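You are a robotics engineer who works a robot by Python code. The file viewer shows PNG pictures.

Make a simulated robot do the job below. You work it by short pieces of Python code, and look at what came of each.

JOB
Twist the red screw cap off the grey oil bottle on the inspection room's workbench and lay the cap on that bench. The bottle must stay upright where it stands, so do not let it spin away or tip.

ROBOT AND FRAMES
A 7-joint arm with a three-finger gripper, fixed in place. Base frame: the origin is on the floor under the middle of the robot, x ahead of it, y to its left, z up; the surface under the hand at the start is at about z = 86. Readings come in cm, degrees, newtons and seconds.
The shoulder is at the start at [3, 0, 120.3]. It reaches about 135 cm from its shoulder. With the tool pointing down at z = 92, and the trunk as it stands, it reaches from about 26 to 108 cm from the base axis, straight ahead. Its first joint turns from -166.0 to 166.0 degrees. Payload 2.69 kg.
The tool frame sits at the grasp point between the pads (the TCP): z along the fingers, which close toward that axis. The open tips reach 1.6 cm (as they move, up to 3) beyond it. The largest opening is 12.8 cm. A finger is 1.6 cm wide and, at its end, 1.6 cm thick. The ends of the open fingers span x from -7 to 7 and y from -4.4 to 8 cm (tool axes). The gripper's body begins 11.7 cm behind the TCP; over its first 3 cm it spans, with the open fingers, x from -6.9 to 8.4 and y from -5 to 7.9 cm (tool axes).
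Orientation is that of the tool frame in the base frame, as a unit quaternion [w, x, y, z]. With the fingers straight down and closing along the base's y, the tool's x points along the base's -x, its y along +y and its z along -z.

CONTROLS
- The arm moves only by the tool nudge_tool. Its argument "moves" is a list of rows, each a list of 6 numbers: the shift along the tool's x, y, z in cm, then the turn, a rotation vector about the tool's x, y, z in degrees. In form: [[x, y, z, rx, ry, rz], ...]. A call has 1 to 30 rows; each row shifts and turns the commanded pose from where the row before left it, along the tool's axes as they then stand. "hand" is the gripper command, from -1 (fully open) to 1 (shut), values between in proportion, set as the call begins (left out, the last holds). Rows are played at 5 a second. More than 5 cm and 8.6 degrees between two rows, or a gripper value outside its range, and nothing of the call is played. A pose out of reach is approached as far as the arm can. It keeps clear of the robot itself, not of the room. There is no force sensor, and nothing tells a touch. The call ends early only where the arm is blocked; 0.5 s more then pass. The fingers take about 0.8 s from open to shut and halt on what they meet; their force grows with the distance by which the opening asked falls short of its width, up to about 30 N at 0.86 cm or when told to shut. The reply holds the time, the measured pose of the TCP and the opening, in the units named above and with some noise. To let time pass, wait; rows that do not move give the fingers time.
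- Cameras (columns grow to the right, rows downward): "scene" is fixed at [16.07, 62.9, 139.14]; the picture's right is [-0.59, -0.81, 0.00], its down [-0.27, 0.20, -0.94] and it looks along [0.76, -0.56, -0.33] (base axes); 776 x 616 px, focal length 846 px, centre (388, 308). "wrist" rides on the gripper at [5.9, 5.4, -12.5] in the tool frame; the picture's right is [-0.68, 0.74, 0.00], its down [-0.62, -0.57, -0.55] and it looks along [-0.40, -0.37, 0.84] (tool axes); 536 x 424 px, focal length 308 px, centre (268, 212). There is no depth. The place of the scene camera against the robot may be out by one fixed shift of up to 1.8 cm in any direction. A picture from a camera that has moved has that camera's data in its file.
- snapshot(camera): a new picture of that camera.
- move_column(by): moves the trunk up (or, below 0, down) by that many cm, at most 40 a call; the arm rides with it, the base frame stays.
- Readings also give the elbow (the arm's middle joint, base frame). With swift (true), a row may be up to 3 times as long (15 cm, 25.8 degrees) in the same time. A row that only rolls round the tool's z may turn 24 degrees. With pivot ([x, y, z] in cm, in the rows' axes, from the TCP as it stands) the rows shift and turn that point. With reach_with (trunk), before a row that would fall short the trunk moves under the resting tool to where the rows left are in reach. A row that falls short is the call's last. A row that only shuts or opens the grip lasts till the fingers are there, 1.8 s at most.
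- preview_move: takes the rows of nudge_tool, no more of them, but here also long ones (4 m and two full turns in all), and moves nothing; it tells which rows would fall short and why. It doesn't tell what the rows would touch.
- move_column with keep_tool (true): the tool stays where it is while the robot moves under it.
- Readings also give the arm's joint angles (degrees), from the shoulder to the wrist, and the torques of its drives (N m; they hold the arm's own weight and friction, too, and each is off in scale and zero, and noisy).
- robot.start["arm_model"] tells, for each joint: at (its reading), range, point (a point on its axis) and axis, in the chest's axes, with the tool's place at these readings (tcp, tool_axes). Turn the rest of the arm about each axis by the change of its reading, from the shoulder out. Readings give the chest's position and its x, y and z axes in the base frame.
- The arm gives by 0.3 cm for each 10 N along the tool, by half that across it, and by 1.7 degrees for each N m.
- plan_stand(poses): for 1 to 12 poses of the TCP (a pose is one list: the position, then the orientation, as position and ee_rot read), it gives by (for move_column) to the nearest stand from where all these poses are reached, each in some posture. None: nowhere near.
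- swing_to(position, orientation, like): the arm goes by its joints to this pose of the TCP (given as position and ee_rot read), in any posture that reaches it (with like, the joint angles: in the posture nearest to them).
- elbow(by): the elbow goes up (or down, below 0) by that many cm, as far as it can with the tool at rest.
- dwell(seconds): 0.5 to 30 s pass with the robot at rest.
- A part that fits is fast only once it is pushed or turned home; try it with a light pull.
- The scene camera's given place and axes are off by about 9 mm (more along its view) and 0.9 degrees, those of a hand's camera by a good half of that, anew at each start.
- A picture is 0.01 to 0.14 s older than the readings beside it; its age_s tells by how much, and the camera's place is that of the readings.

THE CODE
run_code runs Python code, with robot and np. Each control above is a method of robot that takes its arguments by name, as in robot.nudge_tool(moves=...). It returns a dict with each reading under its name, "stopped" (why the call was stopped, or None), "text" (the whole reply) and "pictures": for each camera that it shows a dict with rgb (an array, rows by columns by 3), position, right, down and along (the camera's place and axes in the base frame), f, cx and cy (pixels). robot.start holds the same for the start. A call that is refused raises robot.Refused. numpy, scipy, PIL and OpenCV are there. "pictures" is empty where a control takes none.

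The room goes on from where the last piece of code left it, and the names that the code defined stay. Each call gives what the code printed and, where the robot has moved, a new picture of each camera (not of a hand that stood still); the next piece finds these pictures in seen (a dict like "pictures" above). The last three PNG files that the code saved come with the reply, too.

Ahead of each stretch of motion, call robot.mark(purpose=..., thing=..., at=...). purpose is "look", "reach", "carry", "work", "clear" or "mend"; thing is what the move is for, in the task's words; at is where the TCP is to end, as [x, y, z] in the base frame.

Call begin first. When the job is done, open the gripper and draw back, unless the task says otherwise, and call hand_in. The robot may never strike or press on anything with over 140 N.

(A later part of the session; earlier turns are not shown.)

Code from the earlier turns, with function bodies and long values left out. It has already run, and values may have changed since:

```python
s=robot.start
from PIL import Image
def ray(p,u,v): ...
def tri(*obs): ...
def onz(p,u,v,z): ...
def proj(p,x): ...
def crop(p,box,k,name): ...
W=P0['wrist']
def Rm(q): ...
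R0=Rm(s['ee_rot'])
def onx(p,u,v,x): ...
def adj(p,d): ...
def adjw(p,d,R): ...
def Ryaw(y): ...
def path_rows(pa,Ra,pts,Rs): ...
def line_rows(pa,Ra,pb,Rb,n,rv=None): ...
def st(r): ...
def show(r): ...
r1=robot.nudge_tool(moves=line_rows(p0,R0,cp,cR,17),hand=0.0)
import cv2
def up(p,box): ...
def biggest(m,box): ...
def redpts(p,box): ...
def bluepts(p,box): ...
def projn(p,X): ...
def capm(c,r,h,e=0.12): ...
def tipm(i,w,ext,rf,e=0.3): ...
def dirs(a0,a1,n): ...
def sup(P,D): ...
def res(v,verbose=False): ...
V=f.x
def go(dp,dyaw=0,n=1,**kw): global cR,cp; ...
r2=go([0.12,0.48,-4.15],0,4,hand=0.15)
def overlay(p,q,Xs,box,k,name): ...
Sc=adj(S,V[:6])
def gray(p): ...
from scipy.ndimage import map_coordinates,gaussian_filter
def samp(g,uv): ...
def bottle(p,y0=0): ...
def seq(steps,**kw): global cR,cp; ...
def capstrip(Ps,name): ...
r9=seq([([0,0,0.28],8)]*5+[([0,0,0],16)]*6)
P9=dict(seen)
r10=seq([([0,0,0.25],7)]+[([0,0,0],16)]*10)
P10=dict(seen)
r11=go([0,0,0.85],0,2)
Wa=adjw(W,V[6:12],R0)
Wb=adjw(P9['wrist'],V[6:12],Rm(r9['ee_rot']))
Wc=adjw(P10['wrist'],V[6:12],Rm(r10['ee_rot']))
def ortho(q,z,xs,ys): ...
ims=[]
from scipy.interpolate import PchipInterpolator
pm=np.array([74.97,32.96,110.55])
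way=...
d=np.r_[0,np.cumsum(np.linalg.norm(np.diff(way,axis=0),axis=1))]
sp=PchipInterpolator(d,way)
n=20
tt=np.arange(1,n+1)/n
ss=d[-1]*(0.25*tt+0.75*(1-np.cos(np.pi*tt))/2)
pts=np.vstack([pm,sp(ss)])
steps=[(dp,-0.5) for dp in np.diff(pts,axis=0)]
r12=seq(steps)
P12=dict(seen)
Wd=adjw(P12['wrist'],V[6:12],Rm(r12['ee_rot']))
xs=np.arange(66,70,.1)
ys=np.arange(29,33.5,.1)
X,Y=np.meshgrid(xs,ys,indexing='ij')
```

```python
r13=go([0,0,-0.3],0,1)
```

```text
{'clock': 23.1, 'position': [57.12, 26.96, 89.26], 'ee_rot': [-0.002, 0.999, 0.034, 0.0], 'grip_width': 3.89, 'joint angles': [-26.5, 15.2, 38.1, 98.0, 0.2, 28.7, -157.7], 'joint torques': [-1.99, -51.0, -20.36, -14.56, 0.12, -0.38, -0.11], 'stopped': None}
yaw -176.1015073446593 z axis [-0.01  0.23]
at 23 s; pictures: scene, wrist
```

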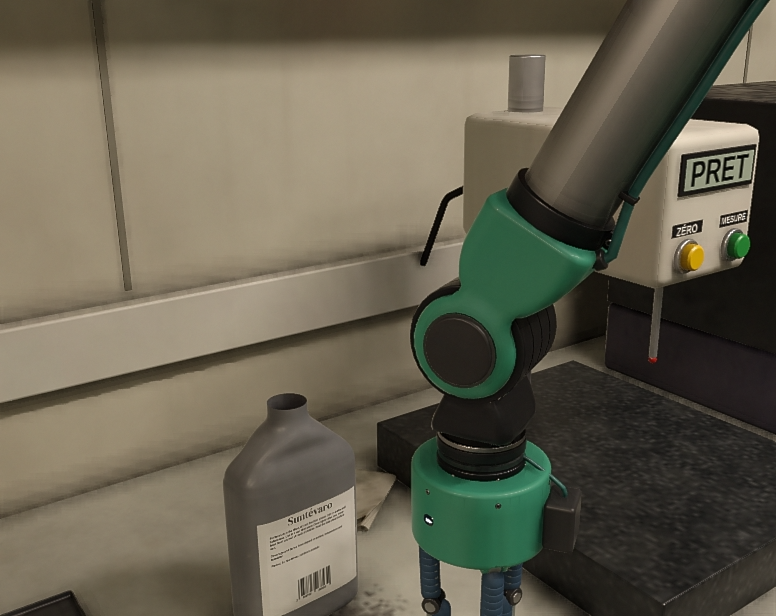

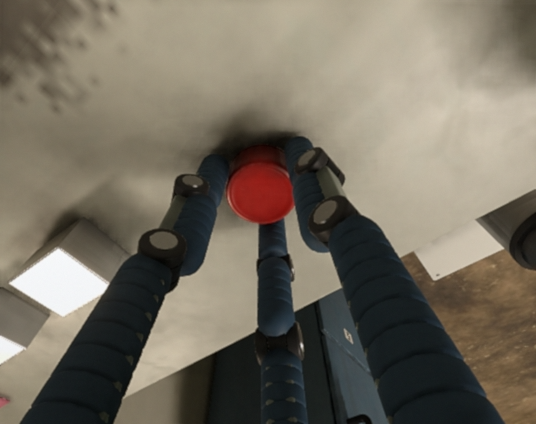

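```python
robot.mark(purpose='clear',thing='red screw cap',at=[56,27,112])
r14=go([0,0,0],0,1,hand=0.0)
r15=seq([([0,0,1.5],0),([0,0,3],0)]+[([-0.25,0,4],0)]*4+[([0,0,2],0)],hand=-1.0)
sn=robot.snapshot(camera='scene');print(bottle(sn['pictures']['scene'],3))
```

```text
{'clock': 23.9, 'position': [56.85, 26.96, 89.25], 'ee_rot': [-0.002, 0.999, 0.034, 0.0], 'grip_width': 6.36, 'joint angles': [-26.5, 15.1, 38.2, 98.2, 0.2, 28.5, -157.6], 'joint torques': [-0.28, -52.07, -21.56, -16.07, -0.05, -0.34, -0.07], 'stopped': None}
yaw -176.1015073446593 z axis [-0.01  0.23]
{'clock': 26.5, 'position': [56.08, 26.94, 111.38], 'ee_rot': [0.0, 0.999, 0.034, 0.0], 'grip_width': 12.81, 'joint angles': [-27.0, 1.3, 28.4, 101.5, -0.2, 48.9, -156.8], 'joint torques': [-2.01, -42.58, -21.06, -22.28, -0.03, 0.05, 0.18], 'stopped': None}
yaw -176.10149174957166 z axis [0. 0.]
(array([ 3.55, -0.02, -0.02]), 0.15)
at 26 s; pictures: scene, wrist
```

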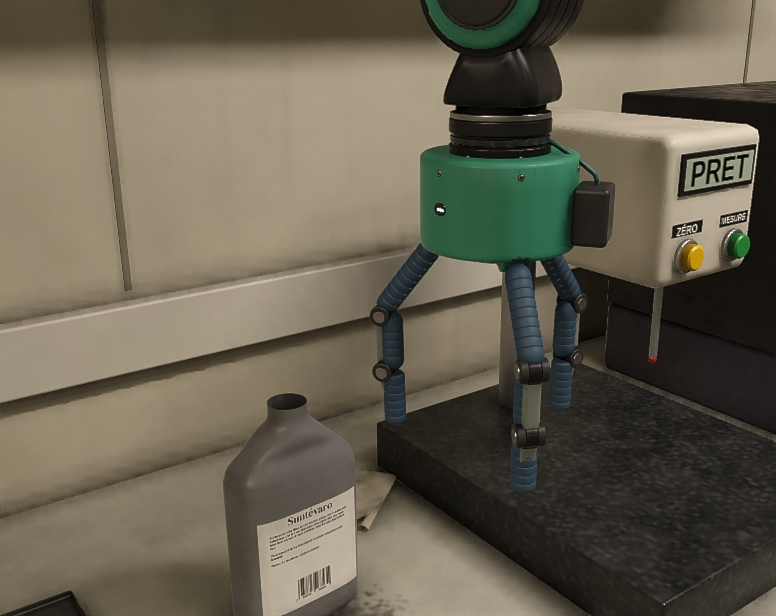

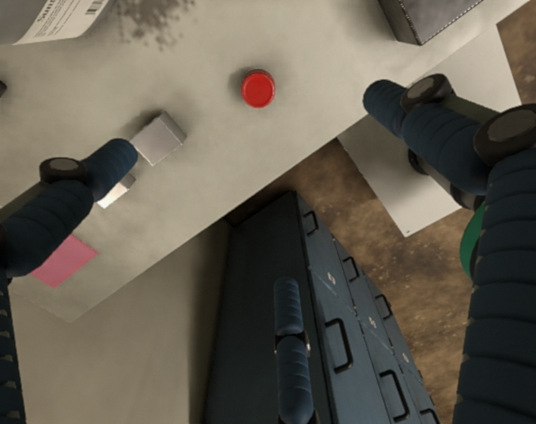

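Request:
hand_in()

```text
Handed in.
```

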